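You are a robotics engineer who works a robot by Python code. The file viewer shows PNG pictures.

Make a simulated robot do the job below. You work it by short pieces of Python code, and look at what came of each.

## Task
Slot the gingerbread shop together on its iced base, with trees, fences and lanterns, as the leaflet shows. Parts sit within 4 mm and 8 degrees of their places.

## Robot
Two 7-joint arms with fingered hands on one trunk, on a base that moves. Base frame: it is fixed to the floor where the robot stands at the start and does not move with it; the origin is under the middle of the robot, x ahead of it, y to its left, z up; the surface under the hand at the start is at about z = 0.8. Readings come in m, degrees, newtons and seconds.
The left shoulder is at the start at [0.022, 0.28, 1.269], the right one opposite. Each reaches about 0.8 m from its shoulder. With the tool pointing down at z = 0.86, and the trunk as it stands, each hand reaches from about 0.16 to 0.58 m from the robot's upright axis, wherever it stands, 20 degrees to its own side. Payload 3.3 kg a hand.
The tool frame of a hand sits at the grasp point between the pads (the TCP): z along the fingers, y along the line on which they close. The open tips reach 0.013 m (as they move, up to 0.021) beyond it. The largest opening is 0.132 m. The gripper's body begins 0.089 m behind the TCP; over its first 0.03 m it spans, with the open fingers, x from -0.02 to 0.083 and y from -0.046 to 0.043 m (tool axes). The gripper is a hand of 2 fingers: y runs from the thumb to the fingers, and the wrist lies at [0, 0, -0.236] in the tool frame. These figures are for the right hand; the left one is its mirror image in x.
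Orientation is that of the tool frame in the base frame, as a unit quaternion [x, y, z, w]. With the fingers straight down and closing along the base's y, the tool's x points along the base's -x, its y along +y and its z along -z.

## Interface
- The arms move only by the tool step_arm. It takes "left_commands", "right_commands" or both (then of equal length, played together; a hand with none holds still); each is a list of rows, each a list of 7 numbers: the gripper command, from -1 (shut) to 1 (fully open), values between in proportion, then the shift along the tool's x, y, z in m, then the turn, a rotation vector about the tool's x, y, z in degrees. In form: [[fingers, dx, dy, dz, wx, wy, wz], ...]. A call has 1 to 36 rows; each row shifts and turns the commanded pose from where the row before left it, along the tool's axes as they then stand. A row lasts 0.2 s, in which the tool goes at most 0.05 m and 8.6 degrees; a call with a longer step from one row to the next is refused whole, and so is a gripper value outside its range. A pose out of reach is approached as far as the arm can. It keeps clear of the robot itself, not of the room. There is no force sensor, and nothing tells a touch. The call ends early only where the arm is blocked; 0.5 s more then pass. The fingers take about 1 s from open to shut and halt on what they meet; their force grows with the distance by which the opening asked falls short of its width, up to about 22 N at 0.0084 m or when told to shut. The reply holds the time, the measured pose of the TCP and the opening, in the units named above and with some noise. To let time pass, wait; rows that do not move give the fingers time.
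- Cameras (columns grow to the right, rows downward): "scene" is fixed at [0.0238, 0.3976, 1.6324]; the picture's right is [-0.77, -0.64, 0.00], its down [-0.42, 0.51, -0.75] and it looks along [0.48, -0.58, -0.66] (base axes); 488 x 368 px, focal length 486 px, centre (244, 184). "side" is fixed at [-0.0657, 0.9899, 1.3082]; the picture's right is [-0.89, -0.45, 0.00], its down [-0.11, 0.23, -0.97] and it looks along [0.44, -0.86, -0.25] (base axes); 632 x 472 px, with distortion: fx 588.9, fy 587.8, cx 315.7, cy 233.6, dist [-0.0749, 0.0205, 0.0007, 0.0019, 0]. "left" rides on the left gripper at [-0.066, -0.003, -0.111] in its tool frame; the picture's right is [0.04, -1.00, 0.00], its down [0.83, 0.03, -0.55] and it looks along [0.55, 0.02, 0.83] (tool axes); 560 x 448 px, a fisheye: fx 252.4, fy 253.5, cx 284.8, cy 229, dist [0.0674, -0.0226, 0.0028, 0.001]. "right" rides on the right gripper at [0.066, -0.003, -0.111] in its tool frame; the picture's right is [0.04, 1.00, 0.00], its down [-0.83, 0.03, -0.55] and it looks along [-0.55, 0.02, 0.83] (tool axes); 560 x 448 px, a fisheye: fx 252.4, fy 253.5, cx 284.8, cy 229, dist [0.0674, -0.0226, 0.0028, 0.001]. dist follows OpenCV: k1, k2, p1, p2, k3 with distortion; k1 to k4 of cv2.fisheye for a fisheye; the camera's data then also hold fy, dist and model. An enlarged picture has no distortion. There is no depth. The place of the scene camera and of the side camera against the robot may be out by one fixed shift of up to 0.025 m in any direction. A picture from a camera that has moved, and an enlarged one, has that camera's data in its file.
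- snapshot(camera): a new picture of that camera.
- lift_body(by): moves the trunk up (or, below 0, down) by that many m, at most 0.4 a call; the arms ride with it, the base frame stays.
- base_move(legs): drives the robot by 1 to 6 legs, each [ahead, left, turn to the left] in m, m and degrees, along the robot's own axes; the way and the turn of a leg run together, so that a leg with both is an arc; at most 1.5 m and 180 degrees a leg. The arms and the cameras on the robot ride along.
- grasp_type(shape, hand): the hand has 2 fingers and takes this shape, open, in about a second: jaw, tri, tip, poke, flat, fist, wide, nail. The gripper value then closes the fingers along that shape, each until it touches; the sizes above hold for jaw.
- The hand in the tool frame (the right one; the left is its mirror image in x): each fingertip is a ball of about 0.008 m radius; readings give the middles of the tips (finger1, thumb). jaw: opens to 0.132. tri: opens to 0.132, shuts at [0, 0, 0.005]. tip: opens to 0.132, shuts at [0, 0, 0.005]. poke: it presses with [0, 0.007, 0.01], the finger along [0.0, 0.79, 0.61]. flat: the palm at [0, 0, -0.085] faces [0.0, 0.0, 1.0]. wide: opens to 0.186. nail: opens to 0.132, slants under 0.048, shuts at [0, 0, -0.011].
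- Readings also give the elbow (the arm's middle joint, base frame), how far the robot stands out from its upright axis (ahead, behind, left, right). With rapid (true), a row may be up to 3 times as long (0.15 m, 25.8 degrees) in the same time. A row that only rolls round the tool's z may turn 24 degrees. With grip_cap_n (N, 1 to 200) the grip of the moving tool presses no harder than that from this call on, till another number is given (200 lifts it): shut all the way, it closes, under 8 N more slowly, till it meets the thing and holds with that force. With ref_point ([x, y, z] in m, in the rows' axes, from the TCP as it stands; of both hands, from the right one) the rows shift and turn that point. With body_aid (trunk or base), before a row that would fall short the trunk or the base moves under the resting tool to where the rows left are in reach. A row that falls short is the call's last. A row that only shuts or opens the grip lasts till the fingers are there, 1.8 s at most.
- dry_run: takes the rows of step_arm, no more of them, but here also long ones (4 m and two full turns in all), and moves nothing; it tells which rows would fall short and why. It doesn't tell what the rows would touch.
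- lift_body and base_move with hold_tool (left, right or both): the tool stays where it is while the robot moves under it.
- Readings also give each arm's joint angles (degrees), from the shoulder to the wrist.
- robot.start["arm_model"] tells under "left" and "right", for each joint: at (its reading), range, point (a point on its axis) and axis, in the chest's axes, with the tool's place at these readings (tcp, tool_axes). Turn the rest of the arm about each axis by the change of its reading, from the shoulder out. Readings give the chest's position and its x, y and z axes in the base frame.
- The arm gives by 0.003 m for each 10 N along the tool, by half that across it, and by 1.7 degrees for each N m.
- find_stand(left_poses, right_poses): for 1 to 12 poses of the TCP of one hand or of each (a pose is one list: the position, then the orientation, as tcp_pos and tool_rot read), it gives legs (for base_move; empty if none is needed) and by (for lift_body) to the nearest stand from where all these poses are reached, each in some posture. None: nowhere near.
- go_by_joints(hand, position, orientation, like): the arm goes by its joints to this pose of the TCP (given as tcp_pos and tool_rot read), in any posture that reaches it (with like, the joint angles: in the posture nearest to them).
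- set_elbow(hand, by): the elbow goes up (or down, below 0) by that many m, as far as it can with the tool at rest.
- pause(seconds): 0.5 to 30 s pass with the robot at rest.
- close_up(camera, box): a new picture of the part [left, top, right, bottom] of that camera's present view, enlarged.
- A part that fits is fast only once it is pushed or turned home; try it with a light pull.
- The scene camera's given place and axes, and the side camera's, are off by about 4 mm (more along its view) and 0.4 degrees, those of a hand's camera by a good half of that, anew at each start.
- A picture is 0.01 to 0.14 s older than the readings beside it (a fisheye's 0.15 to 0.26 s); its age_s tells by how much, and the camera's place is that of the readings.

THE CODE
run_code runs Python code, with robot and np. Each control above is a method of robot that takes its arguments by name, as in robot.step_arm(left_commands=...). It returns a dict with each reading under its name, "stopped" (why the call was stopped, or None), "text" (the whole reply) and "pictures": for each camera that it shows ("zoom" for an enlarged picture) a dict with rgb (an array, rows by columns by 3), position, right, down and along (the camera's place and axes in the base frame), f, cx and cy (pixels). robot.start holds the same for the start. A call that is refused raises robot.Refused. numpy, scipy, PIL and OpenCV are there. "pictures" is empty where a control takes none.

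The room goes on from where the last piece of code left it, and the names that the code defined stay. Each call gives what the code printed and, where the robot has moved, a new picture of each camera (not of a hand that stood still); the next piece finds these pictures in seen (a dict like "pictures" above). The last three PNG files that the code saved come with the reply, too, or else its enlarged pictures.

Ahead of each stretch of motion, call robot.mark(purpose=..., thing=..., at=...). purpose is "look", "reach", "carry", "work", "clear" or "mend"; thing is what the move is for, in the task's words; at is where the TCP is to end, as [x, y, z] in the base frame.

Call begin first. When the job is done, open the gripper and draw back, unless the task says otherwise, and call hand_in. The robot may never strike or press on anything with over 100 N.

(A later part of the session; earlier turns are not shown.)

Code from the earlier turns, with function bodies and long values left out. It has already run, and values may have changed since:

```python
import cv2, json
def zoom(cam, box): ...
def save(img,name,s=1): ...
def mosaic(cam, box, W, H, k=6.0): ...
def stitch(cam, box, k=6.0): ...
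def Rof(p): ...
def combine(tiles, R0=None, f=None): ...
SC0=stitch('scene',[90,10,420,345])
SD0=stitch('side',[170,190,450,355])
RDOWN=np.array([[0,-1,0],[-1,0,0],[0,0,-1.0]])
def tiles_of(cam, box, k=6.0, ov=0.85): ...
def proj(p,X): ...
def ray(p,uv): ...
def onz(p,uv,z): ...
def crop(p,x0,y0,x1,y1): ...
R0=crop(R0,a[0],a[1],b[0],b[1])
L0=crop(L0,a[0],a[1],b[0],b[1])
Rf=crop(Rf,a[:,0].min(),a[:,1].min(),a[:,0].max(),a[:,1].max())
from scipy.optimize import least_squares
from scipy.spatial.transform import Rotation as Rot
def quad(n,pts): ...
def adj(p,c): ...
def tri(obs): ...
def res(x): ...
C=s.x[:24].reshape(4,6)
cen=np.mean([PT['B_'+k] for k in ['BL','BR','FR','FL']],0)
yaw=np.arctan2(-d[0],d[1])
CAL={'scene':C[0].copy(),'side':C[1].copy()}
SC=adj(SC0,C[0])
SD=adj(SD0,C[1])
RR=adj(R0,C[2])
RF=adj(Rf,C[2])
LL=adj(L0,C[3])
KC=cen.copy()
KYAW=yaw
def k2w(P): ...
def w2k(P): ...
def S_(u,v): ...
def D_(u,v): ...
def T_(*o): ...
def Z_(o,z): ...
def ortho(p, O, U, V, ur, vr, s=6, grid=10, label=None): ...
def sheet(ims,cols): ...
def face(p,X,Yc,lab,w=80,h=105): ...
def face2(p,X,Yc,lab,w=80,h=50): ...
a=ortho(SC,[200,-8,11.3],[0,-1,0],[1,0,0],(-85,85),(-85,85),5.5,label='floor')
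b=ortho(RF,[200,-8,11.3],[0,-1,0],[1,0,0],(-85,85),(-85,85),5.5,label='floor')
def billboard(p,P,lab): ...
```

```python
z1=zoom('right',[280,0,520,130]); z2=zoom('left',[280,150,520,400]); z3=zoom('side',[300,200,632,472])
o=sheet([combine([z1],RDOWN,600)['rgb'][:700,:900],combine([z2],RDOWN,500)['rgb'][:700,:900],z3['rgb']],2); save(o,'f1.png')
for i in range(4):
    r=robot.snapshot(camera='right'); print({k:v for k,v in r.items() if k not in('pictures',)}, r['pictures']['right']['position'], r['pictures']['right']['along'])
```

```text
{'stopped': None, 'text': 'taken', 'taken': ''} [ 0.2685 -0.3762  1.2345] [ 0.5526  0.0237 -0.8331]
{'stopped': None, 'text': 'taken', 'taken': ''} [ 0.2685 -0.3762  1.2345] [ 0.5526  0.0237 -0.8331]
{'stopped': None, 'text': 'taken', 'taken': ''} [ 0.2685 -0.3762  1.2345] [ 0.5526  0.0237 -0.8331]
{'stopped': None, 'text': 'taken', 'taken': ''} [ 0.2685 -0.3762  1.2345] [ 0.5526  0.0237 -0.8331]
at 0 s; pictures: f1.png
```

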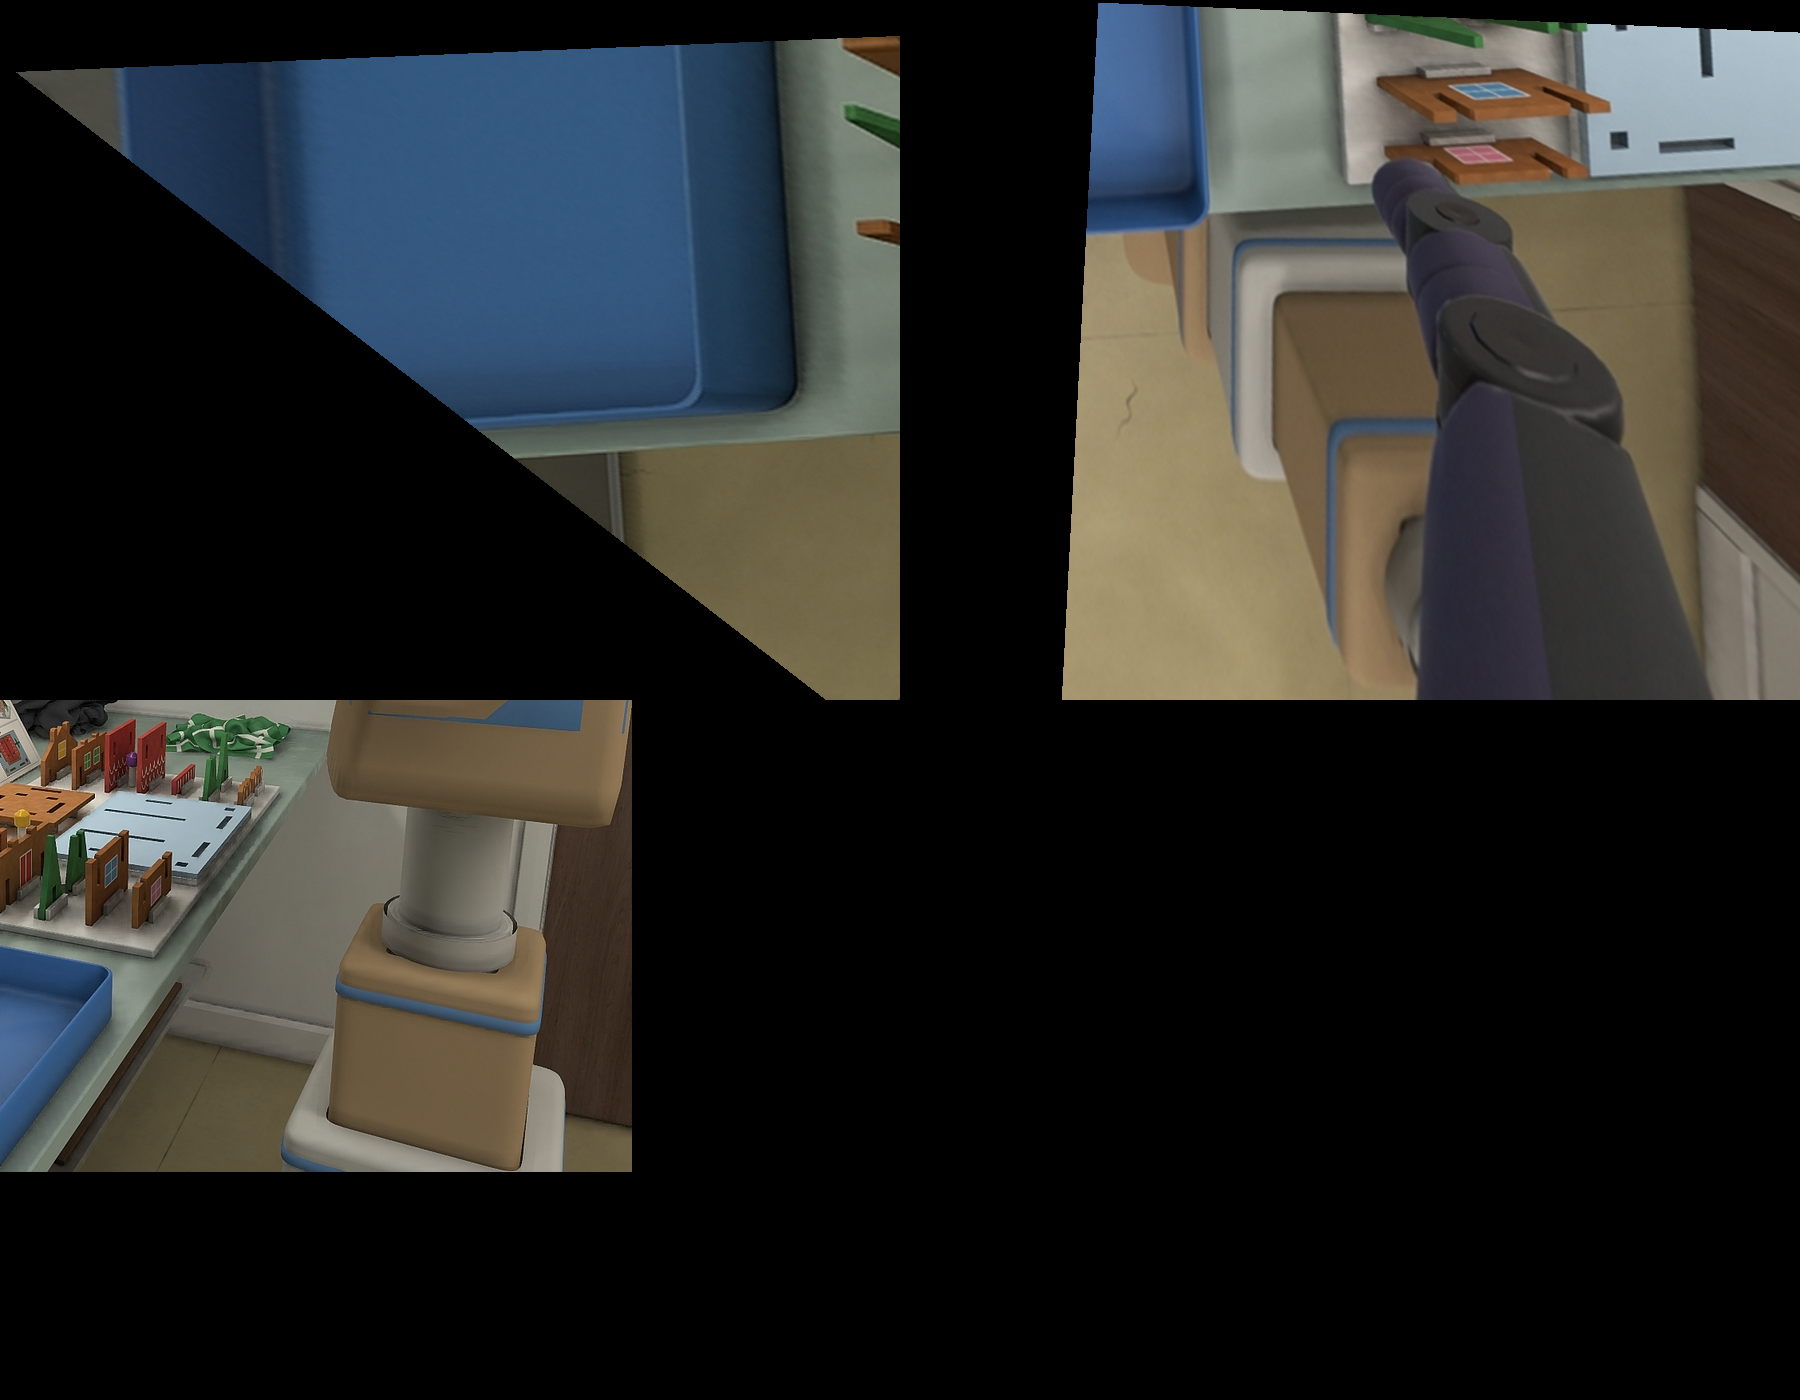

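```python
z1=zoom('right',[100,0,460,200]); 
def topview(p,z,xr,yr,s=1.0):
    xs=np.arange(xr[1],xr[0],-0.001/s); ys=np.arange(yr[1],yr[0],-0.001/s)
    P=np.stack(np.broadcast_arrays(xs[:,None],ys[None,:],z),-1)
    uv=proj(p,P).astype(np.float32)
    im=cv2.remap(p['rgb'],uv[...,0],uv[...,1],cv2.INTER_LINEAR)
    for x in np.arange(np.ceil(xr[0]*10)/10,xr[1],0.1):
        y=int((xr[1]-x)*1000*s); cv2.line(im,(0,y),(im.shape[1],y),(0,255,255),1); cv2.putText(im,'%.1f'%x,(2,y-2),0,0.4,(255,0,0),1)
    for yv in np.arange(np.ceil(yr[0]*10)/10,yr[1],0.1):
        x=int((yr[1]-yv)*1000*s); cv2.line(im,(x,0),(x,im.shape[0]),(0,255,255),1); cv2.putText(im,'%.1f'%yv,(x+2,12),0,0.4,(255,0,0),1)
    return im
save(topview(z1,0.0,(-0.3,0.6),(-1.4,0.5),0.5),'f1.png')
z3=zoom('side',[400,0,632,472]); z3=adj(z3,CAL['side'])
im=z3['rgb'].copy()
for P,c in [([0.12,0.12,1.0],(255,0,0)),([-0.12,0.12,1.0],(255,0,0)),([0.12,-0.12,1.0],(255,0,0)),([0.12,0.12,1.2],(255,0,0)),([0.1,0.1,0.8],(0,255,0)),([-0.1,0.1,0.8],(0,255,0)),([0.1,-0.1,0.8],(0,255,0)),([0.15,0.15,0.55],(0,0,255)),([0.15,-0.15,0.55],(0,0,255))]:
    cv2.circle(im,tuple(proj(z3,P).astype(int).tolist()),3,c,-1)
save(im,'f2.png',1.5)
print('table edge',onz(RR,[(0,1040),(2100,905)],0.80))
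print('leaflet',tri([(SC,(452,1086)),(RF,(812,86))]), onz(SC,(1043,655),0.80))
def toolR(yaw,lean=(0,0,0)):
    # kit frame: fingers down, turned by yaw, then leaned by a rotation vector (kit axes)
    return Rot.from_rotvec(np.radians(lean)).as_matrix()@Rot.from_euler('z',yaw,degrees=True).as_matrix()@np.diag([-1.,1,-1])
def wpose(P,R):
    Rw=Rot.from_euler('z',KYAW).as_matrix()@R
    return list(map(float,np.r_[k2w(P),Rot.from_matrix(Rw).as_quat()]))
Lp=[wpose([254,251,55],toolR(90)),wpose([-81,251,25],toolR(90)),wpose([30,-50,55],toolR(180)),wpose([-10,0,190],toolR(90)),wpose([254,251,130],toolR(90))]
Rp=[wpose([254,-251,55],toolR(90)),wpose([70,0,190],toolR(90)),wpose([-81,-211,10],toolR(90)),wpose([254,-251,130],toolR(90))]
print(robot.find_stand(left_poses=Lp,right_poses=Rp))
```

```text
table edge [[ 0.259   0.1417  0.8   ]
 [ 0.3071 -0.6155  0.8   ]]
leaflet [ 0.7486 -0.1599  0.7996] [ 0.7629 -0.5709  0.8   ]
{'stopped': None, 'text': 'legs: None\nby: None', 'legs': None, 'by': None, 'pictures': {}}
at 0 s; pictures: scene, side, f1.png, f2.png
```

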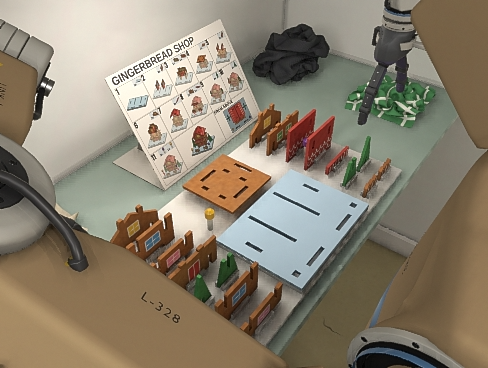

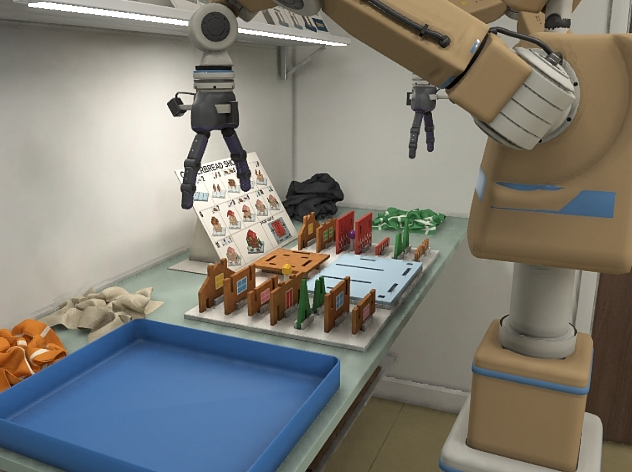

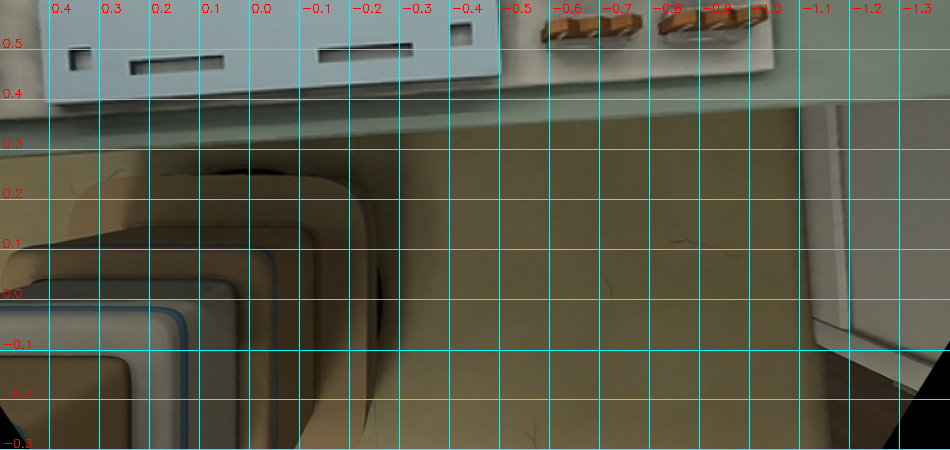

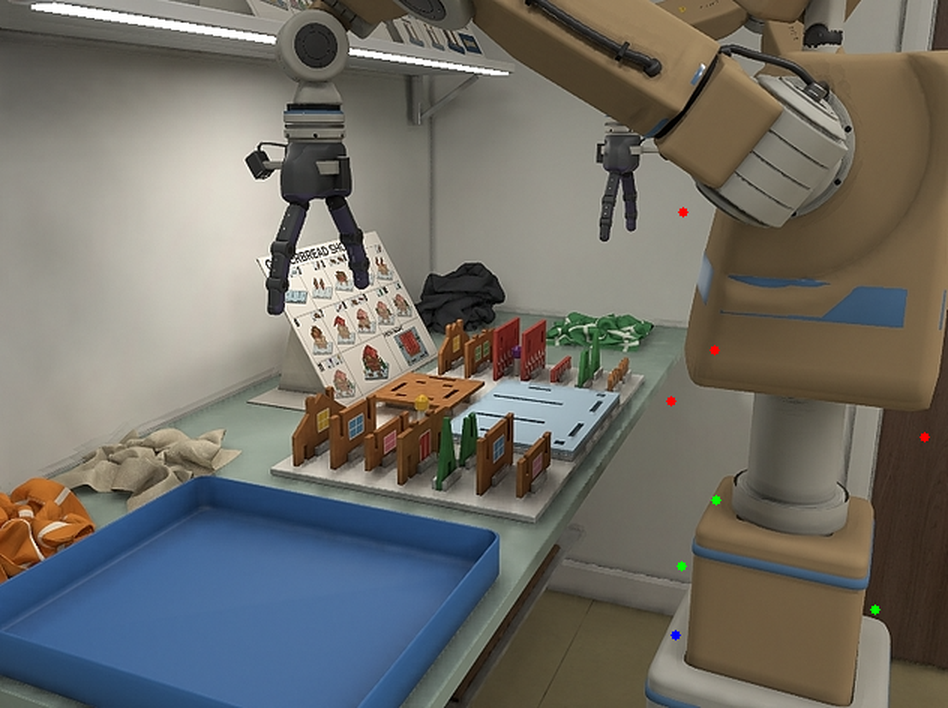

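```python
zs=adj(zoom('side',[0,0,400,300]),CAL['side']); save(zs['rgb'],'f1.png',2)
print(w2k(onz(SD,[(12,425),(130,365)],0.8)))
AM=robot.start['arm_model']
def fk(hand,q):
    m=AM[hand]; R=np.eye(3); t=np.zeros(3); pts=[]; axs=[]
    for i in range(7):
        a=np.array(m['axis'][i]); a=a/np.linalg.norm(a); p=np.array(m['point'][i])
        pts.append(R@p+t); axs.append(R@a)
        th=np.radians(q[i]-m['at'][i]); K=np.array([[0,-a[2],a[1]],[a[2],0,-a[0]],[-a[1],a[0],0]])
        Ri=np.eye(3)+np.sin(th)*K+(1-np.cos(th))*K@K
        t=t+R@(p-Ri@p); R=R@Ri
    return R@np.array(m['tcp'])+t, R@np.array(m['tool_axes']).T, np.array(pts), np.array(axs)
def ik(hand,p,R,q0,it=60):
    q=np.array(q0,float); rg=np.array(AM[hand]['range'])
    for k in range(it):
        pp,RRr,pts,axs=fk(hand,q)
        e=np.r_[p-pp,0.3*Rot.from_matrix(R@RRr.T).as_rotvec()]
        if np.linalg.norm(e)<2e-4: break
        J=np.r_[np.cross(axs,pp-pts).T,0.3*axs.T]
        free=np.ones(7,bool)
        for _ in range(3):
            Jf=J*free; dq=np.degrees(Jf.T@np.linalg.solve(Jf@Jf.T+1e-4*np.eye(6),e))
            bad=((q+dq<rg[:,0]+2)&(dq<0))|((q+dq>rg[:,1]-2)&(dq>0))
            if not (bad&free).any(): break
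            free&=~bad
        dq*=min(1,15/max(1e-9,np.abs(dq).max())); q=np.clip(q+dq,rg[:,0]+2,rg[:,1]-2)
    return q,np.linalg.norm(e)
def test(stand,hand,P,R,q0=None):
    Xs,Ys,zc=stand
    p=np.array([(P[0]-Xs)/1000-0.0063,(P[1]-Ys)/1000,KC[2]+P[2]/1000-zc])
    best=None
    for s in ([q0] if q0 is not None else [])+[AM[hand]['at'],[40,60,0,70,0,40,0],[90,40,-90 if hand=='left' else -90,80,-60,40,0],[10,100,20,100,-50,40,0]]:
        q,e=ik(hand,p,R,s)
        if best is None or e<best[1]-1e-3: best=(q,e)
        if e<1e-3: break
    return best
print(w2k([0,0,0]))
tests=[('left',[254,251,60],90),('left',[254,251,130],90),('left',[-81,251,25],90),('left',[30,-50,55],180),('left',[30,50,55],180),('left',[-10,0,190],90),('left',[70,0,200],90),('left',[200,-8,10],180),('left',[-80,125,40],90),
('right',[254,-251,60],90),('right',[70,0,190],90),('right',[-81,-211,10],90),('right',[-88,62,20],90),('right',[200,-8,10],0),('right',[30,0,72],-90)]
for stand in [(-270,0,1.269),(-270,0,1.18),(-250,0,1.16)]:
    print(stand)
    for h,P,yw in tests:
        q,e=test(stand,h,P,toolR(yw)); print('  ',h,P,yw,np.round(q),round(e*1000,1))
```

```text
[[551.4506  23.6255 -26.5145]
 [557.7156 -79.5567 -26.5145]]
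[-407.2758  287.8181 -826.5145]
(-270, 0, 1.269)
   left [254, 251, 60] 90 [  85.   -2. -134.   21.  -66.   38.  -57.] 0.2
   left [254, 251, 130] 90 [  94.    2. -124.   29.  -77.   31.  -61.] 0.1
   left [-81, 251, 25] 90 [  96.    8. -139.   80.  -60.   42.  -23.] 200.8
   left [30, -50, 55] 180 [ 76.  -9. -93.  83. -81. -14.  90.] 42.0
   left [30, 50, 55] 180 [  81.   -1. -100.   95.  -81.   -9.   96.] 0.0
   left [-10, 0, 190] 90 [105. -11. -92. 103. -82.  14.  24.] 0.0
   left [70, 0, 200] 90 [107. -11. -97.  82. -82.  18.   3.] 0.1
   left [200, -8, 10] 180 [ 73.   2. -93.  62. -67. -13.  57.] 87.0
   left [-80, 125, 40] 90 [  87.  -18. -130.   80.  -60.   17.    9.] 131.3
   right [254, -251, 60] 90 [  85.   -1. -134.   21.  -66.   38.  -57.] 0.1
   right [70, 0, 190] 90 [ 108.  -11. -101.   83.  -77.   19.    4.] 0.1
   right [-81, -211, 10] 90 [  94.   -4. -137.   80.  -60.   39.  -10.] 189.2
   right [-88, 62, 20] 90 [  70.    3. -106.  109.  -63.  -24.    9.] 108.5
   right [200, -8, 10] 0 [ 74.   3. -94.  62. -68. -12.  56.] 79.7
   right [30, 0, 72] -90 [ 12.  65. -41. 100. -50.   9.  84.] 379.0
(-270, 0, 1.18)
   left [254, 251, 60] 90 [  97.    2. -124.   29.  -79.   33.  -62.] 0.1
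   left [254, 251, 130] 90 [ 106.   -0. -135.   31.  -80.   47.  -62.] 0.1
   left [-81, 251, 25] 90 [  96.   12. -121.   75.  -82.   36.  -33.] 201.9
   left [30, -50, 55] 180 [ 97. -21. -97.  76. -82.   9.  97.] 0.3
   left [30, 50, 55] 180 [ 97.  -1. -97. 103. -82.   5. 104.] 0.0
   left [-10, 0, 190] 90 [120.  -9. -87. 100. -82.  29.  22.] 0.0
   left [70, 0, 200] 90 [122. -11. -98.  78. -82.  34.  -0.] 0.1
   left [200, -8, 10] 180 [ 82.  -1. -85.  62. -81.  -9.  61.] 72.2
   left [-80, 125, 40] 90 [ 102.  -20. -114.   75.  -82.   36.   -1.] 161.4
   right [254, -251, 60] 90 [ 81.  39. -90.  80. -60.  -8. -52.] 131.6
   right [70, 0, 190] 90 [ 141.  -15. -126.   90.  -36.   49.   23.] 0.0
   right [-81, -211, 10] 90 [  89.   17. -120.   80.  -60.   31.  -26.] 206.6
   right [-88, 62, 20] 90 [  91.   -0. -101.  118.  -66.   -5.   27.] 100.5
   right [200, -8, 10] 0 [ 88.  -6. -99.  55. -76.   3.  62.] 48.1
   right [30, 0, 72] -90 [ 53.  48. -69.  70. -71.  40.  58.] 456.8
(-250, 0, 1.16)
   left [254, 251, 60] 90 [ 101.   12. -114.   49.  -81.   22.  -53.] 0.0
   left [254, 251, 130] 90 [ 112.    9. -124.   49.  -82.   36.  -54.] 0.0
   left [-81, 251, 25] 90 [  98.   10. -123.   75.  -82.   38.  -32.] 219.0
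   left [30, -50, 55] 180 [101. -21. -96.  83. -82.  12. 104.] 0.0
   left [30, 50, 55] 180 [100.  -1. -95. 109. -82.   8. 110.] 0.1
   left [-10, 0, 190] 90 [123.  -9. -84. 103. -82.  32.  26.] 0.0
   left [70, 0, 200] 90 [126. -10. -96.  82. -82.  37.   4.] 0.0
   left [200, -8, 10] 180 [ 88.  -7. -91.  58. -82.  -2.  65.] 47.2
   left [-80, 125, 40] 90 [ 104.  -21. -113.   75.  -82.   38.    1.] 173.6
   right [254, -251, 60] 90 [ 83.  45. -90.  95. -60. -11. -43.] 143.1
   right [70, 0, 190] 90 [ 146.  -14. -125.   94.  -32.   51.   27.] 0.0
   right [-81, -211, 10] 90 [-20. 142.  25. 117. -59.  54. -31.] 267.0
   right [-88, 62, 20] 90 [ 100.  -11. -100.  117.  -65.    3.   38.] 69.4
   right [200, -8, 10] 0 [  95.  -13. -108.   52.  -74.   15.   67.] 23.5
   right [30, 0, 72] -90 [ 65.  40. -79.  70. -70.  40.  79.] 406.4
at 0 s; pictures: f1.png
```

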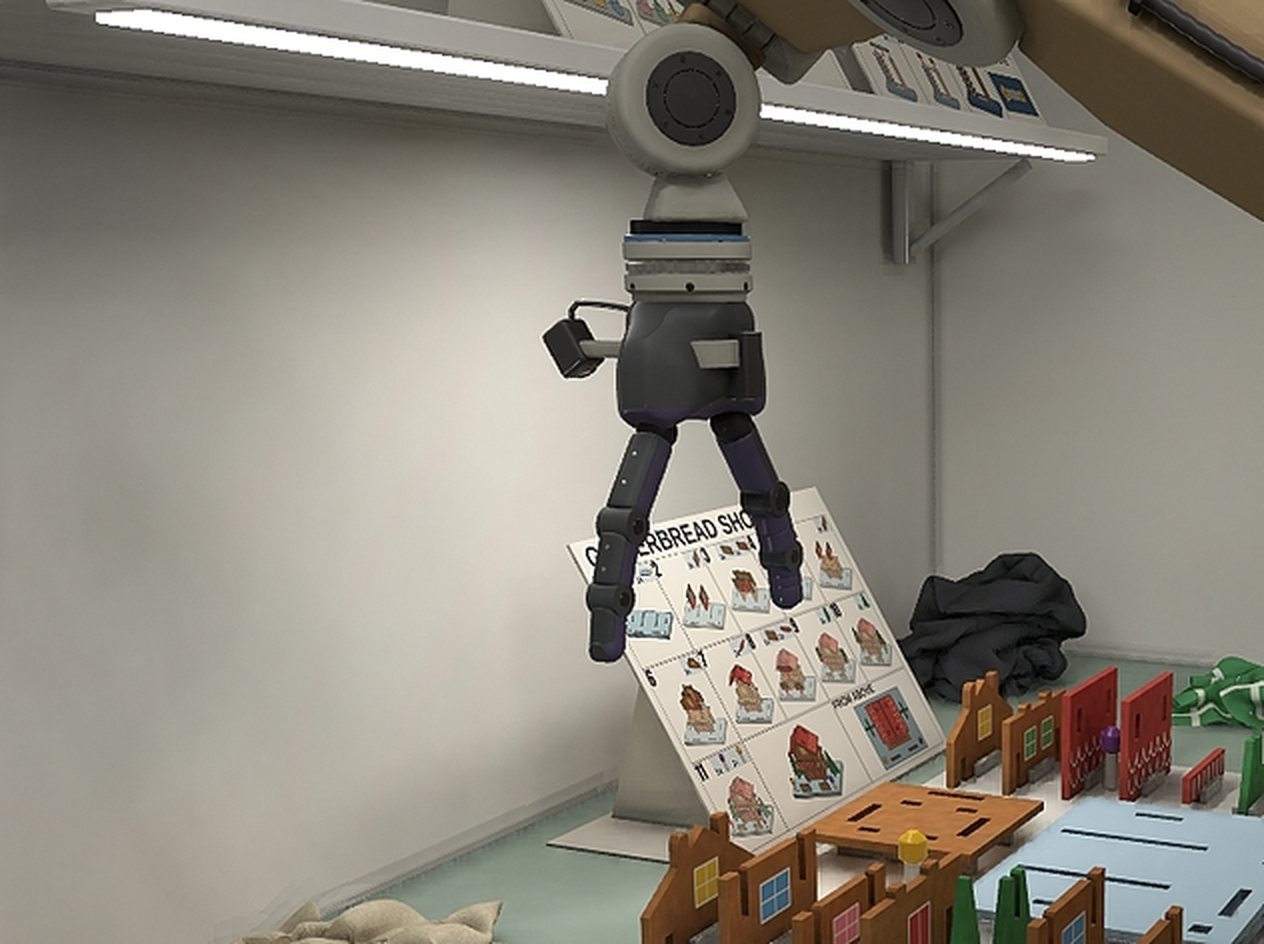

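```python
def onk(p,uv,ax,val):
    o=w2k(p['position']); d=w2k(p['position']+ray(p,uv))-o
    return o+d*(val-o[ax])/d[ax]
print('corner',onk(zs,(467,310),2,-26.5),onk(zs,(467,80),1,-830),'wall',onk(zs,(150,463),2,-26.5))
for Y in (-700,-760,-800): print(Y,onk(zs,(553,75),1,Y),onk(zs,(452,80),1,Y))
for X in (250,300,350): print(X,onk(zs,(50,8),0,X),onk(zs,(545,78),0,X))
def ik(hand,p,R,q0,w=1e-4):
    rg=np.array(AM[hand]['range']); q0=np.clip(np.array(q0,float),rg[:,0]+3,rg[:,1]-3)
    def f(q):
        pp,Rr,_,_=fk(hand,q); return np.r_[pp-p,0.3*Rot.from_matrix(Rr@R.T).as_rotvec(),w*np.radians(q-q0)]
    def J(q):
        pp,Rr,pts,axs=fk(hand,q); return np.r_[np.cross(axs,pp-pts).T,0.3*axs.T,w*np.eye(7)]*np.pi/180
    s=least_squares(f,q0,J,bounds=(rg[:,0]+2,rg[:,1]-2),max_nfev=60)
    return s.x,np.linalg.norm(s.fun[:6])
for stand in [(-270,0,1.269),(-270,0,1.18),(-245,0,1.2)]:
    print(stand)
    for h,P,yw in tests:
        q,e=test(stand,h,P,toolR(yw)); print('  ',h,P,yw,np.round(q),round(e*1000,1))
```

```text
corner [ 636.0961 -967.438   -26.5   ] [ 566.7242 -830.      583.2026] wall [569.7856 316.6731 -26.5   ]
-700 [ 294.6783 -700.      581.9768] [ 545.275  -700.      576.3018]
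-760 [ 316.0404 -760.      585.7116] [ 574.2037 -760.      579.8652]
-800 [ 330.2818 -800.      588.2015] [ 593.4895 -800.      582.2409]
250 [250.     689.5573 559.0496] [ 250.     -525.9847  565.6696]
300 [300.     644.4784 566.6511] [ 300.     -662.7596  573.7704]
350 [350.     599.3995 574.2525] [ 350.     -799.5346  581.8713]
(-270, 0, 1.269)
   left [254, 251, 60] 90 [  86.   -0. -134.   26.  -64.   37.  -54.] 0.0
   left [254, 251, 130] 90 [  94.    2. -124.   29.  -76.   32.  -61.] 0.0
   left [-81, 251, 25] 90 [  89.   30. -131.  139.  -61.  -31.   12.] 0.0
   left [30, -50, 55] 180 [ 79. -21. -98.  67. -82.  -8.  88.] 3.3
   left [30, 50, 55] 180 [ 81.  -1. -99.  94. -82. -10.  96.] 0.0
   left [-10, 0, 190] 90 [106. -11. -93. 103. -81.  14.  24.] 0.0
   left [70, 0, 200] 90 [107. -11. -97.  81. -82.  18.   3.] 0.0
   left [200, -8, 10] 180 [ 55. -21. -22.  26. -39. -78. -22.] 20.5
   left [-80, 125, 40] 90 [  85.    3. -115.  130.  -74.  -20.   35.] 0.0
   right [254, -251, 60] 90 [  86.    0. -134.   25.  -64.   37.  -54.] 0.0
   right [70, 0, 190] 90 [105. -11. -97.  82. -82.  16.   2.] 0.0
   right [-81, -211, 10] 90 [  70.   27. -109.  134.  -82.  -32.   17.] 0.0
   right [-88, 62, 20] 90 [   8.  -17.  -64.   95.   -0. -113. -115.] 1.0
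   right [200, -8, 10] 0 [ 55. -21. -20.  24. -34. -79. -28.] 9.5
   right [30, 0, 72] -90 [  17.  -16.  -43.   93.   -0. -113.   45.] 34.8
(-270, 0, 1.18)
   left [254, 251, 60] 90 [  97.    2. -124.   30.  -78.   33.  -61.] 0.0
   left [254, 251, 130] 90 [ 106.   -0. -135.   31.  -80.   47.  -61.] 0.0
   left [-81, 251, 25] 90 [ 119.   20. -145.  142.  -41.   -8.   13.] 36.1
   left [30, -50, 55] 180 [ 97. -21. -97.  76. -82.   9.  97.] 0.3
   left [30, 50, 55] 180 [ 97.  -1. -97. 103. -82.   5. 104.] 0.0
   left [-10, 0, 190] 90 [120.  -9. -87. 100. -82.  29.  22.] 0.0
   left [70, 0, 200] 90 [123. -11. -99.  78. -82.  34.  -0.] 0.0
   left [200, -8, 10] 180 [  97.  -21. -131.   46.  -57.   33.   76.] 27.3
   left [-80, 125, 40] 90 [ 105.    3. -107.  141.  -68.   -3.   45.] 0.0
   right [254, -251, 60] 90 [  98.    3. -126.   33.  -76.   34.  -59.] 0.0
   right [70, 0, 190] 90 [121. -11. -98.  79. -82.  32.   1.] 0.0
   right [-81, -211, 10] 90 [ 118.    5. -145.  142.  -34.  -13.   24.] 22.2
   right [-88, 62, 20] 90 [ 88. -21. -96. 101. -82.  -3.  32.] 24.5
   right [200, -8, 10] 0 [  98.  -21. -135.   46.  -54.   36.   77.] 18.0
   right [30, 0, 72] -90 [ 100.  -17. -102.   68.  -82.   20.  170.] 54.4
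(-245, 0, 1.2)
   left [254, 251, 60] 90 [  96.   14. -112.   52.  -78.   17.  -51.] 0.0
   left [254, 251, 130] 90 [ 107.   13. -117.   54.  -81.   27.  -50.] 0.0
   left [-81, 251, 25] 90 [ 111.   18. -145.  142.  -42.  -15.   15.] 45.1
   left [30, -50, 55] 180 [ 93. -21. -97.  82. -82.   4. 103.] 0.8
   left [30, 50, 55] 180 [ 93.  -2. -97. 108. -82.   1. 109.] 0.0
   left [-10, 0, 190] 90 [116. -10. -85. 107. -82.  25.  29.] 0.0
   left [70, 0, 200] 90 [119. -10. -94.  87. -82.  29.   8.] 0.0
   left [200, -8, 10] 180 [  92.  -21. -123.   45.  -64.   24.   71.] 18.0
   left [-80, 125, 40] 90 [ 130.  -21. -135.  142.  -22.  -10.   49.] 3.2
   right [254, -251, 60] 90 [  94.   14. -105.   49.  -82.   12.  -55.] 0.0
   right [70, 0, 190] 90 [118.  -9. -96.  89. -80.  28.   9.] 0.0
   right [-81, -211, 10] 90 [ 110.    1. -145.  142.  -36.  -19.   28.] 29.0
   right [-88, 62, 20] 90 [ 83. -21. -97. 104. -82.  -8.  35.] 32.4
   right [200, -8, 10] 0 [  94.  -21. -127.   45.  -62.   29.   73.] 8.6
   right [30, 0, 72] -90 [  95.  -17. -101.   69.  -82.   16.  170.] 68.6
at 0 s; pictures: none, as the robot has not moved
```

```python
lib=r'''
import numpy as np, cv2
from scipy.spatial.transform import Rotation as Rot
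from scipy.optimize import least_squares
from scipy.ndimage import gaussian_filter1d
def TT(p=(0,0,0),R=None):
    T=np.eye(4); T[:3,3]=p
    if R is not None: T[:3,:3]=R
    return T
def RV(*v): return Rot.from_rotvec(np.radians(np.array(v,float).ravel())).as_matrix()
def rv(R): return np.degrees(Rot.from_matrix(R).as_rotvec())
def app(T,P): return np.asarray(P,float)@T[:3,:3].T+T[:3,3]
def inv(T): return np.linalg.inv(T)
def sym(half): # half outline for a>=0 from bottom to top
    h=[tuple(p) for p in half]; return np.array(h+[(-a,b) for a,b in h[::-1] if a>0],float)
def rect(a,h,w,l): return np.array([(a-w/2,h-l/2),(a-w/2,h+l/2),(a+w/2,h+l/2),(a+w/2,h-l/2)],float)
class Shape:
    def __init__(s,loops,t=8.0,step=1.5,marks=()):
        s.loops=loops; s.t=t; P=[];D=[];ID=[];k=0
        for L in loops:
            n=len(L)
            for i in range(n):
                a,b=L[i],L[(i+1)%n]; l=np.linalg.norm(b-a); d=(b-a)/l
                if l>3:
                    ts=np.linspace(1.2,l-1.2,max(2,int(l/step)))
                    for x in (-t/2,t/2):
                        for u in ts: P.append([x,*(a+d*u)]); D.append([0,*d]); ID.append(k)
                        k+=1
                lp=np.linalg.norm(a-L[i-1]); dp=(a-L[i-1])/lp
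                if dp@d<0.9:
                    for x in np.linspace(-t/2+1.3,t/2-1.3,4): P.append([x,*a]); D.append([1,0,0]); ID.append(k)
                    k+=1
        s.P=np.array(P); s.D=np.array(D,float); s.ID=np.array(ID)
        al=np.vstack(loops); s.mn=al.min(0)-2; s.mx=al.max(0)+2; s.s=8
        m=np.zeros(((s.mx-s.mn)*s.s).astype(int)[::-1]+1,np.uint8)
        for i,L in enumerate(loops): cv2.fillPoly(m,[np.round((L-s.mn)*s.s).astype(np.int32)],1 if i==0 else 0)
        s.sd=(cv2.distanceTransform(1-m,cv2.DIST_L2,5)-cv2.distanceTransform(m,cv2.DIST_L2,5))/s.s
        s.box=np.array([[x,y,z] for x in(-t/2,t/2) for y in (s.mn[0]+2,s.mx[0]-2) for z in (s.mn[1]+2,s.mx[1]-2)])
    def sdf(s,Q):
        c=np.clip(Q[...,1:],s.mn,s.mx-0.2); ij=np.round((c-s.mn)*s.s).astype(int)
        ij[...,0]=np.clip(ij[...,0],0,s.sd.shape[1]-1); ij[...,1]=np.clip(ij[...,1],0,s.sd.shape[0]-1)
        d2=s.sd[ij[...,1],ij[...,0]]+np.linalg.norm(Q[...,1:]-c,axis=-1); d1=np.abs(Q[...,0])-s.t/2
        return np.where((d1>0)&(d2>0),np.hypot(d1,d2),np.maximum(d1,d2))
    def hits(s,O,E,m):
        d=E-O; lo=np.r_[-s.t/2-m,s.mn]; hi=np.r_[s.t/2+m,s.mx]
        d=np.where(np.abs(d)<1e-9,1e-9,d); t1=(lo-O)/d; t2=(hi-O)/d
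        a=np.maximum(np.minimum(t1,t2).max(1),0); b=np.minimum(np.maximum(t1,t2).min(1),1)
        out=np.zeros(len(O),bool); i=np.where(a<b)[0]
        if len(i):
            u=np.linspace(0,1,28)**1.5
            Q=O[i,None]+d[i,None]*(a[i,None]+(b-a)[i,None]*u)[...,None]
            out[i]=(s.sdf(Q)<m).any(1)
        return out
def cproj(c,P):
    d=(P-c['p'])@c['R'].T
    return d[...,:2]/d[...,2:]*c['f']+c['c']
def cmove(c,x,piv):
    R=RV(x[3:6]); q=dict(c); q['p']=R@(c['p']-piv)+piv+x[:3]; q['R']=c['R']@R.T; return q
def pmove(T,x,piv):
    R=RV(x[3:6]); return TT(piv+x[:3],R)@TT(-piv)@T
def capsule_hits(O,E,caps):
    out=np.zeros(len(O),bool); d=E-O; dd=(d*d).sum(1)
    for a,b,r in caps:
        for u in np.linspace(0,1,max(2,int(np.linalg.norm(b-a)/r*2)+1)):
            c=a+(b-a)*u; t=np.clip(((c-O)*d).sum(1)/dd,0,1)
            out|=np.linalg.norm(O+d*t[:,None]-c,axis=1)<r
    return out
def visible(c,name,W,caps=()):
    sh,T=W[name]; P=app(T,sh.P); d=(P-c['p'])@c['R'].T; uv=cproj(c,P); h,w=c['rgb'].shape[:2]
    ok=(d[:,2]>10)&(uv[:,0]>8)&(uv[:,1]>8)&(uv[:,0]<w-8)&(uv[:,1]<h-8)
    i=np.where(ok)[0]
    if len(i): i=i[c['ok'][uv[i,1].astype(int),uv[i,0].astype(int)]]
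    for n,(s2,T2) in W.items():
        if not len(i): break
        Ti=inv(T2); v=c['p']-P[i]; v/=np.linalg.norm(v,axis=1,keepdims=True)
        O=app(Ti,P[i]+v*(0.8 if n==name else 3.0)); E=app(Ti,c['p'])
        i=i[~s2.hits(O,np.broadcast_to(E,O.shape),-0.12 if n==name else 0.35)]
    if len(i) and len(caps): i=i[~capsule_hits(P[i],c['p'],caps)]
    return i
def search(c,P,D,w,thr=2.0):
    uv=cproj(c,P); t=cproj(c,P+D*0.5)-uv; l=np.linalg.norm(t,axis=1,keepdims=True); t=t/np.maximum(l,1e-9); n=np.c_[-t[:,1],t[:,0]]
    ss=np.arange(-w-3,w+3.01,0.5); acc=0
    for o in (-2,-1,0,1,2):
        q=(uv[:,None]+n[:,None]*ss[None,:,None]+t[:,None]*o*np.minimum(l[:,None],1.2)-0.5).astype(np.float32)
        acc=acc+cv2.remap(c['g'],q[...,0],q[...,1],cv2.INTER_LINEAR)
    g=np.linalg.norm(gaussian_filter1d(acc/5,1.6,axis=1,order=1),axis=2)*2
    pk=np.zeros_like(g,bool); pk[:,1:-1]=(g[:,1:-1]>g[:,:-2])&(g[:,1:-1]>=g[:,2:])
    sc=np.where(pk&(np.abs(ss)<=w)&(g>thr),np.minimum(g,12)**0.8*np.exp(-0.5*(ss/(0.7*w))**2),0)
    j=np.clip(sc.argmax(1),1,len(ss)-2); r=np.arange(len(P)); ok=(sc[r,j]>0)&(l[:,0]>0.15)
    den=g[r,j-1]-2*g[r,j]+g[r,j+1]; off=ss[j]+0.25*(g[r,j-1]-g[r,j+1])/np.where(np.abs(den)<1e-9,-1,den)
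    return ok,uv+n*off[:,None],n,np.clip(g[r,j]/8,0.3,1)
def fit(cams,W,use,freeparts={},freecams={},ws=(8,5,3,2),caps=(),verbose=False):
    """freeparts/freecams: name -> six prior sigmas (mm, deg). Changes cams and W in place."""
    keys=[('c',k) for k in freecams]+[('p',k) for k in freeparts]; col={k:6*i for i,k in enumerate(keys)}
    sig=np.concatenate([np.array(freecams[k] if t=='c' else freeparts[k],float) for t,k in keys])
    tot=np.zeros(len(sig)); vis={}
    for it,w in enumerate(ws):
        obs=[]
        for cn,c in cams.items():
            for n in (use[cn] if isinstance(use,dict) else use):
                if cn not in freecams and n not in freeparts: continue
                if it in (0,len(ws)-2): vis[cn,n]=visible(c,n,W,caps)
                i=vis[cn,n]
                if len(i)<3: continue
                sh,T=W[n]; ok,q,nr,wt=search(c,app(T,sh.P[i]),sh.D[i]@T[:3,:3].T,w*c.get('ws',1))
                if ok.sum()<3: continue
                ids=sh.ID[i][ok]; cnt=np.bincount(ids)[ids]
                obs.append((cn,n,i[ok],q[ok],nr[ok],wt[ok]*np.minimum(1,np.sqrt(8/cnt))*c.get('wt',1)))
        for sub in range(4):
            A=np.diag(1/sig**2); b=-tot/sig**2; stat={}
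            for cn,n,i,q,nr,wt in obs:
                c=cams[cn]; sh,T=W[n]; P=app(T,sh.P[i]); d=(P-c['p'])@c['R'].T
                r=((d[:,:2]/d[:,2:]*c['f']+c['c']-q)*nr).sum(1)
                G=(np.c_[nr,-(nr*d[:,:2]).sum(1)/d[:,2]]*c['f']/d[:,2:])@c['R']
                J=[];ix=[]
                if cn in freecams: J.append(-np.c_[G,np.cross(P-c['p'],G)*np.pi/180]); ix+=list(range(col['c',cn],col['c',cn]+6))
                if n in freeparts: J.append(np.c_[G,np.cross(P-app(T,sh.box.mean(0)),G)*np.pi/180]); ix+=list(range(col['p',n],col['p',n]+6))
                J=np.hstack(J); k=max(0.6,w*0.3)*c.get('ws',1); ww=wt**2/(1+(r/k)**2)/1.0**2
                A[np.ix_(ix,ix)]+=J.T@(J*ww[:,None]); b[ix]-=J.T@(r*ww)
                stat[cn,n]=(len(vis[cn,n]),int((np.abs(r)<1.0).sum()),float(np.median(np.abs(r))))
            x=np.linalg.solve(A,b); tot+=x
            for (t,k) in keys:
                xx=x[col[t,k]:col[t,k]+6]
                if t=='c': cams[k].update(cmove(cams[k],xx,cams[k]['p']))
                else: sh,T=W[k]; W[k]=(sh,pmove(T,xx,app(T,sh.box.mean(0))))
    sd=np.sqrt(np.diag(np.linalg.inv(A)))
    return {k:(tot[col[t,k]:col[t,k]+6],sd[col[t,k]:col[t,k]+6]) for t,k in keys},stat
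def overlay(c,W,names,caps=(),s=1,col=(0,255,0)):
    im=cv2.resize(c['rgb'],None,fx=s,fy=s,interpolation=cv2.INTER_CUBIC) if s!=1 else c['rgb'].copy()
    for n in names:
        i=visible(c,n,W,caps); sh,T=W[n]
        for u in cproj(c,app(T,sh.P[i]))*s-0.5: cv2.circle(im,(int(round(u[0]*4)),int(round(u[1]*4))),4,col,-1,cv2.LINE_AA,2)
    return im
def prep(c):
    c['g']=(255*(c['rgb'].astype(np.float32)/255)**0.75)
    c['ok']=cv2.erode((c['rgb'].max(2)>0).astype(np.uint8),np.ones((15,15),np.uint8))>0
    return c
'''
open('vis.py','w').write(lib); exec(lib)
def kcam(p):
    Rk=Rot.from_euler('z',KYAW).as_matrix(); U,_,Vt=np.linalg.svd(Rof(p))
    return prep(dict(rgb=p['rgb'],p=w2k(p['position']),R=U@Vt@Rk,f=p['f'],c=np.array([p['cx'],p['cy']])))
def notch_top(a,H,hb,w=9.6,c=1.5): return [(a+w/2+c,H),(a+w/2,H-c),(a+w/2,hb),(a-w/2,hb),(a-w/2,H-c),(a-w/2-c,H)]
def notch_bot(a,ht,w=9.6,c=1.5): return [(a-w/2-c,0),(a-w/2,c),(a-w/2,ht),(a+w/2,ht),(a+w/2,c),(a+w/2+c,0)]
SH={}
SH['blue']=Shape([sym([(60.5,0),(62,1.5),(62,76.5)]+notch_top(40,76.5,41.8))])
SH['pink']=Shape([sym([(23.5,0),(25,1.5),(25,7),(62,7),(62,56.5)]+notch_top(40,56.5,31))])
SH['wall']=Shape([sym(notch_bot(50,35.2)+[(72,0),(72,69),(34,69),(34,74.5),(32.5,76),(19.5,76),(18,74.5),(18,69)])])
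SH['gable']=Shape([sym(notch_bot(50,24.6)+[(72,0),(72,44),(34,67.8),(34,86.5),(30.5,90),(21.5,90),(20,88.5),(20,76.5),(0,89)])])
SH['roof']=Shape([sym([(64,0),(64,98)]),rect(40,69,10.6,24),rect(-40,69,10.6,24)])
SH['rail']=Shape([sym([(23.5,0),(25,1.5),(25,7),(55,7),(55,31)])])
SH['fence']=Shape([sym([(28.5,0),(30,1.5),(30,30),(20,39),(10,30),(0,39)])])
SH['treeA']=Shape([sym([(18.5,0),(20,1.5),(20,7),(31,7),(13.5,70.5)]+notch_top(0,70.5,37))])
SH['treeB']=Shape([np.array([(6.3,0),(31,0),(3,93.5),(-3,93.5),(-31,0),(-6.3,0),(-4.8,1.5),(-4.8,31),(4.8,31),(4.8,1.5)],float)])
# flat things: local x is up, (a,h) = (kit Y, -kit X) when assembled; floor origin at the house's middle
RFLAT=np.array([[0,0,-1],[0,1,0],[1,0,0.]])
SH['floor']=Shape([sym([(76,-66),(76,90)]),rect(50,0,9.3,51.6),rect(-50,0,9.3,51.6),rect(0,75,51.6,9.3)]+[rect(a,h,18,10) for a in(26,-26) for h in (40,-40)])
SH['base']=Shape([sym([(150,-107.6),(150,107.6)])]+[r for s_ in (1,-1) for r in (rect(50*s_,-30,9.3,125.6),rect(118*s_,-30,9.3,41.6),rect(62*s_,88,61.6,9.3),rect(125*s_,80,14.4,14.4))],step=2.5)
SH['hold']=Shape([sym([(25,0),(25,11)])],t=21)
W={'base':(SH['base'],TT((0,0,-4),RFLAT))}
rows=-81.5+56*np.arange(7)
for n,s_,r_,Y in [('pink2','pink',0,251),('blue2','blue',1,251),('treeBL','treeB',2,291),('treeAL','treeA',2,211),('door','wall',3,251),('pink1','pink',4,251),('blue1','blue',5,251),('gableL','gable',6,251),
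   ('fence1','fence',0,-211),('fence2','fence',0,-291),('treeAR','treeA',1,-211),('treeBR','treeB',1,-291),('rail','rail',2,-251),('roof1','roof',3,-250),('roof2','roof',4,-251),('back','wall',5,-251),('gableR','gable',6,-251)]:
    W[n]=(SH[s_],TT((rows[r_],Y,-16.3))); W['h_'+n]=(SH['hold'],TT((rows[r_],Y,-16.3)))
W['floor']=(SH['floor'],TT((200.5,4,7.3),RV(0,0,90)@RFLAT))
cams0={'sc':kcam(SC),'sd':kcam(SD),'rr':kcam(RR),'rf':kcam(RF),'ll':kcam(LL)}
parts=[n for n in W if not n.startswith('h_')]
import time; t0=time.time()
out,stat=fit(cams0,W,parts,{n:[2,2,.7,.3,.7,.7] for n in parts if n!='base'},{k:[1,1,1,.1,.1,.1] for k in cams0},ws=(6,4,3,2,2))
print(time.time()-t0)
for k,v in out.items(): print(k,np.round(v[0],2), (np.round(W[k][1][:3,3],1),np.round(rv(W[k][1][:3,:3]),2)) if k in W else '',[ (c,)+stat[c,k][:2] for c in cams0 if (c,k) in stat])
print([(c,stat[c,'base']) for c in cams0])
save(overlay(cams0['sc'],W,parts)[520:2000,100:1950],'f1.png')
```

```text
5.26884388923645
sc [ 2.19 -1.64  0.57  0.05  0.16  0.01]  []
sd [-1.83 -1.38  1.66  0.06  0.09  0.1 ]  []
rr [-0.21 -0.37 -1.44  0.04 -0.06  0.06]  []
rf [-0.21 -0.26 -1.51  0.02 -0.07  0.06]  []
ll [ 0.1  -0.53 -0.43 -0.    0.09  0.05]  []
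pink2 [-0.33 -0.58 -1.14  0.09 -0.06  0.02] (array([-81.8, 250.5, -17.4]), array([ 0.09, -0.06,  0.02])) [('sc', 426, 302), ('sd', 394, 370), ('rr', 402, 324), ('ll', 424, 275)]
blue2 [-0.29 -0.66 -1.07  0.09  0.11 -0.01] (array([-25.9, 250.4, -17.4]), array([ 0.09,  0.11, -0.01])) [('sc', 505, 326), ('sd', 462, 431), ('rr', 439, 336), ('ll', 481, 426)]
treeBL [-0.17 -0.7  -0.32  0.03  0.08 -0.29] (array([ 30.3, 290.3, -16.6]), array([ 0.03,  0.08, -0.29])) [('sc', 257, 61), ('sd', 245, 99), ('rr', 204, 123), ('rf', 146, 99), ('ll', 252, 138)]
treeAL [-0.23 -0.84 -0.31  0.15 -0.12  0.21] (array([ 30.3, 210.3, -16.6]), array([ 0.15, -0.12,  0.21])) [('sc', 313, 219), ('sd', 268, 220), ('rr', 279, 208), ('rf', 279, 206), ('ll', 293, 235)]
door [-0.17 -0.75 -0.92 -0.01  0.17 -0.05] (array([ 86.2, 250.2, -17.2]), array([-0.01,  0.17, -0.05])) [('sc', 559, 327), ('sd', 438, 402), ('rr', 471, 323), ('rf', 485, 339), ('ll', 520, 464)]
pink1 [-0.09 -0.74 -1.3   0.02 -0.12 -0.04] (array([142.5, 250.3, -17.6]), array([ 0.02, -0.12, -0.04])) [('sc', 441, 284), ('sd', 352, 310), ('rr', 401, 174), ('rf', 408, 193), ('ll', 414, 328)]
blue1 [ 0.11 -0.82 -1.26  0.06 -0.    0.  ] (array([198.6, 250.2, -17.6]), array([ 0.06, -0.  ,  0.  ])) [('sc', 521, 343), ('sd', 438, 336), ('rr', 60, 18), ('rf', 493, 164), ('ll', 317, 213)]
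gableL [-0.22 -0.68 -0.83  0.13  0.22  0.28] (array([254.1, 250.4, -17.1]), array([0.13, 0.22, 0.28])) [('sc', 488, 273), ('sd', 376, 285), ('rf', 432, 107)]
fence1 [-0.64  0.86 -1.    0.04 -0.09  0.1 ] (array([ -82.1, -210.1,  -17.3]), array([ 0.03, -0.09,  0.1 ])) [('sc', 148, 134), ('sd', 123, 112), ('rr', 188, 137)]
fence2 [-0.75  0.87 -0.96  0.06  0.27  0.22] (array([ -82.3, -290.1,  -17.3]), array([0.06, 0.27, 0.22])) [('sc', 141, 130), ('sd', 112, 104), ('rr', 186, 157)]
treeAR [-0.41  0.6  -0.25 -0.4  -0.22 -0.2 ] (array([ -25.8, -210.6,  -16.6]), array([-0.4 , -0.22, -0.2 ])) [('sc', 288, 251), ('sd', 265, 253), ('rr', 333, 206)]
treeBR [-0.52  0.62 -0.26  0.01 -0.2   0.78] (array([ -25.9, -290.4,  -16.6]), array([ 0.01, -0.2 ,  0.78])) [('sc', 246, 204), ('sd', 224, 206), ('rr', 251, 112), ('rf', 9, 9)]
rail [-0.45  0.67 -0.87  0.02  0.34  0.1 ] (array([  30. , -250.3,  -17.2]), array([0.02, 0.34, 0.1 ])) [('sc', 245, 239), ('sd', 244, 235), ('rr', 248, 220), ('rf', 248, 243)]
roof1 [-0.46 -0.36 -0.75 -0.01  0.23 -0.02] (array([  85.8, -250.4,  -17. ]), array([-0.01,  0.23, -0.02])) [('sc', 519, 516), ('sd', 489, 478), ('rr', 538, 509), ('rf', 552, 526)]
roof2 [-0.41  0.62 -0.82 -0.03  0.26  0.  ] (array([ 141.9, -250.4,  -17.1]), array([-0.03,  0.26,  0.  ])) [('sc', 486, 480), ('sd', 514, 473), ('rr', 85, 83), ('rf', 492, 473)]
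back [-0.32  0.64 -0.86  0.02  0.16  0.05] (array([ 198.1, -250.3,  -17.2]), array([0.02, 0.16, 0.05])) [('sc', 433, 409), ('sd', 445, 417), ('rf', 398, 380)]
gableR [-0.27  0.58 -0.8   0.02  0.12  0.14] (array([ 254.1, -250.4,  -17.1]), array([0.02, 0.12, 0.14])) [('sc', 432, 380), ('sd', 367, 337), ('rf', 379, 324)]
floor [-1.24  0.87  0.61 -0.03  0.02 -0.  ] (array([199.3,   4.9,   7.9]), array([ 69.27, -69.25,  69.28])) [('sc', 1176, 1132), ('sd', 975, 916), ('rr', 444, 386), ('rf', 1088, 1050), ('ll', 199, 173)]
[('sc', (1274, 1096, 0.4388305267915166)), ('sd', (936, 869, 0.24339402366593038)), ('rr', (1089, 896, 0.4442603375410086)), ('rf', (518, 449, 0.3520269341511399)), ('ll', (572, 405, 0.32012460821973204))]
at 0 s; pictures: f1.png
```

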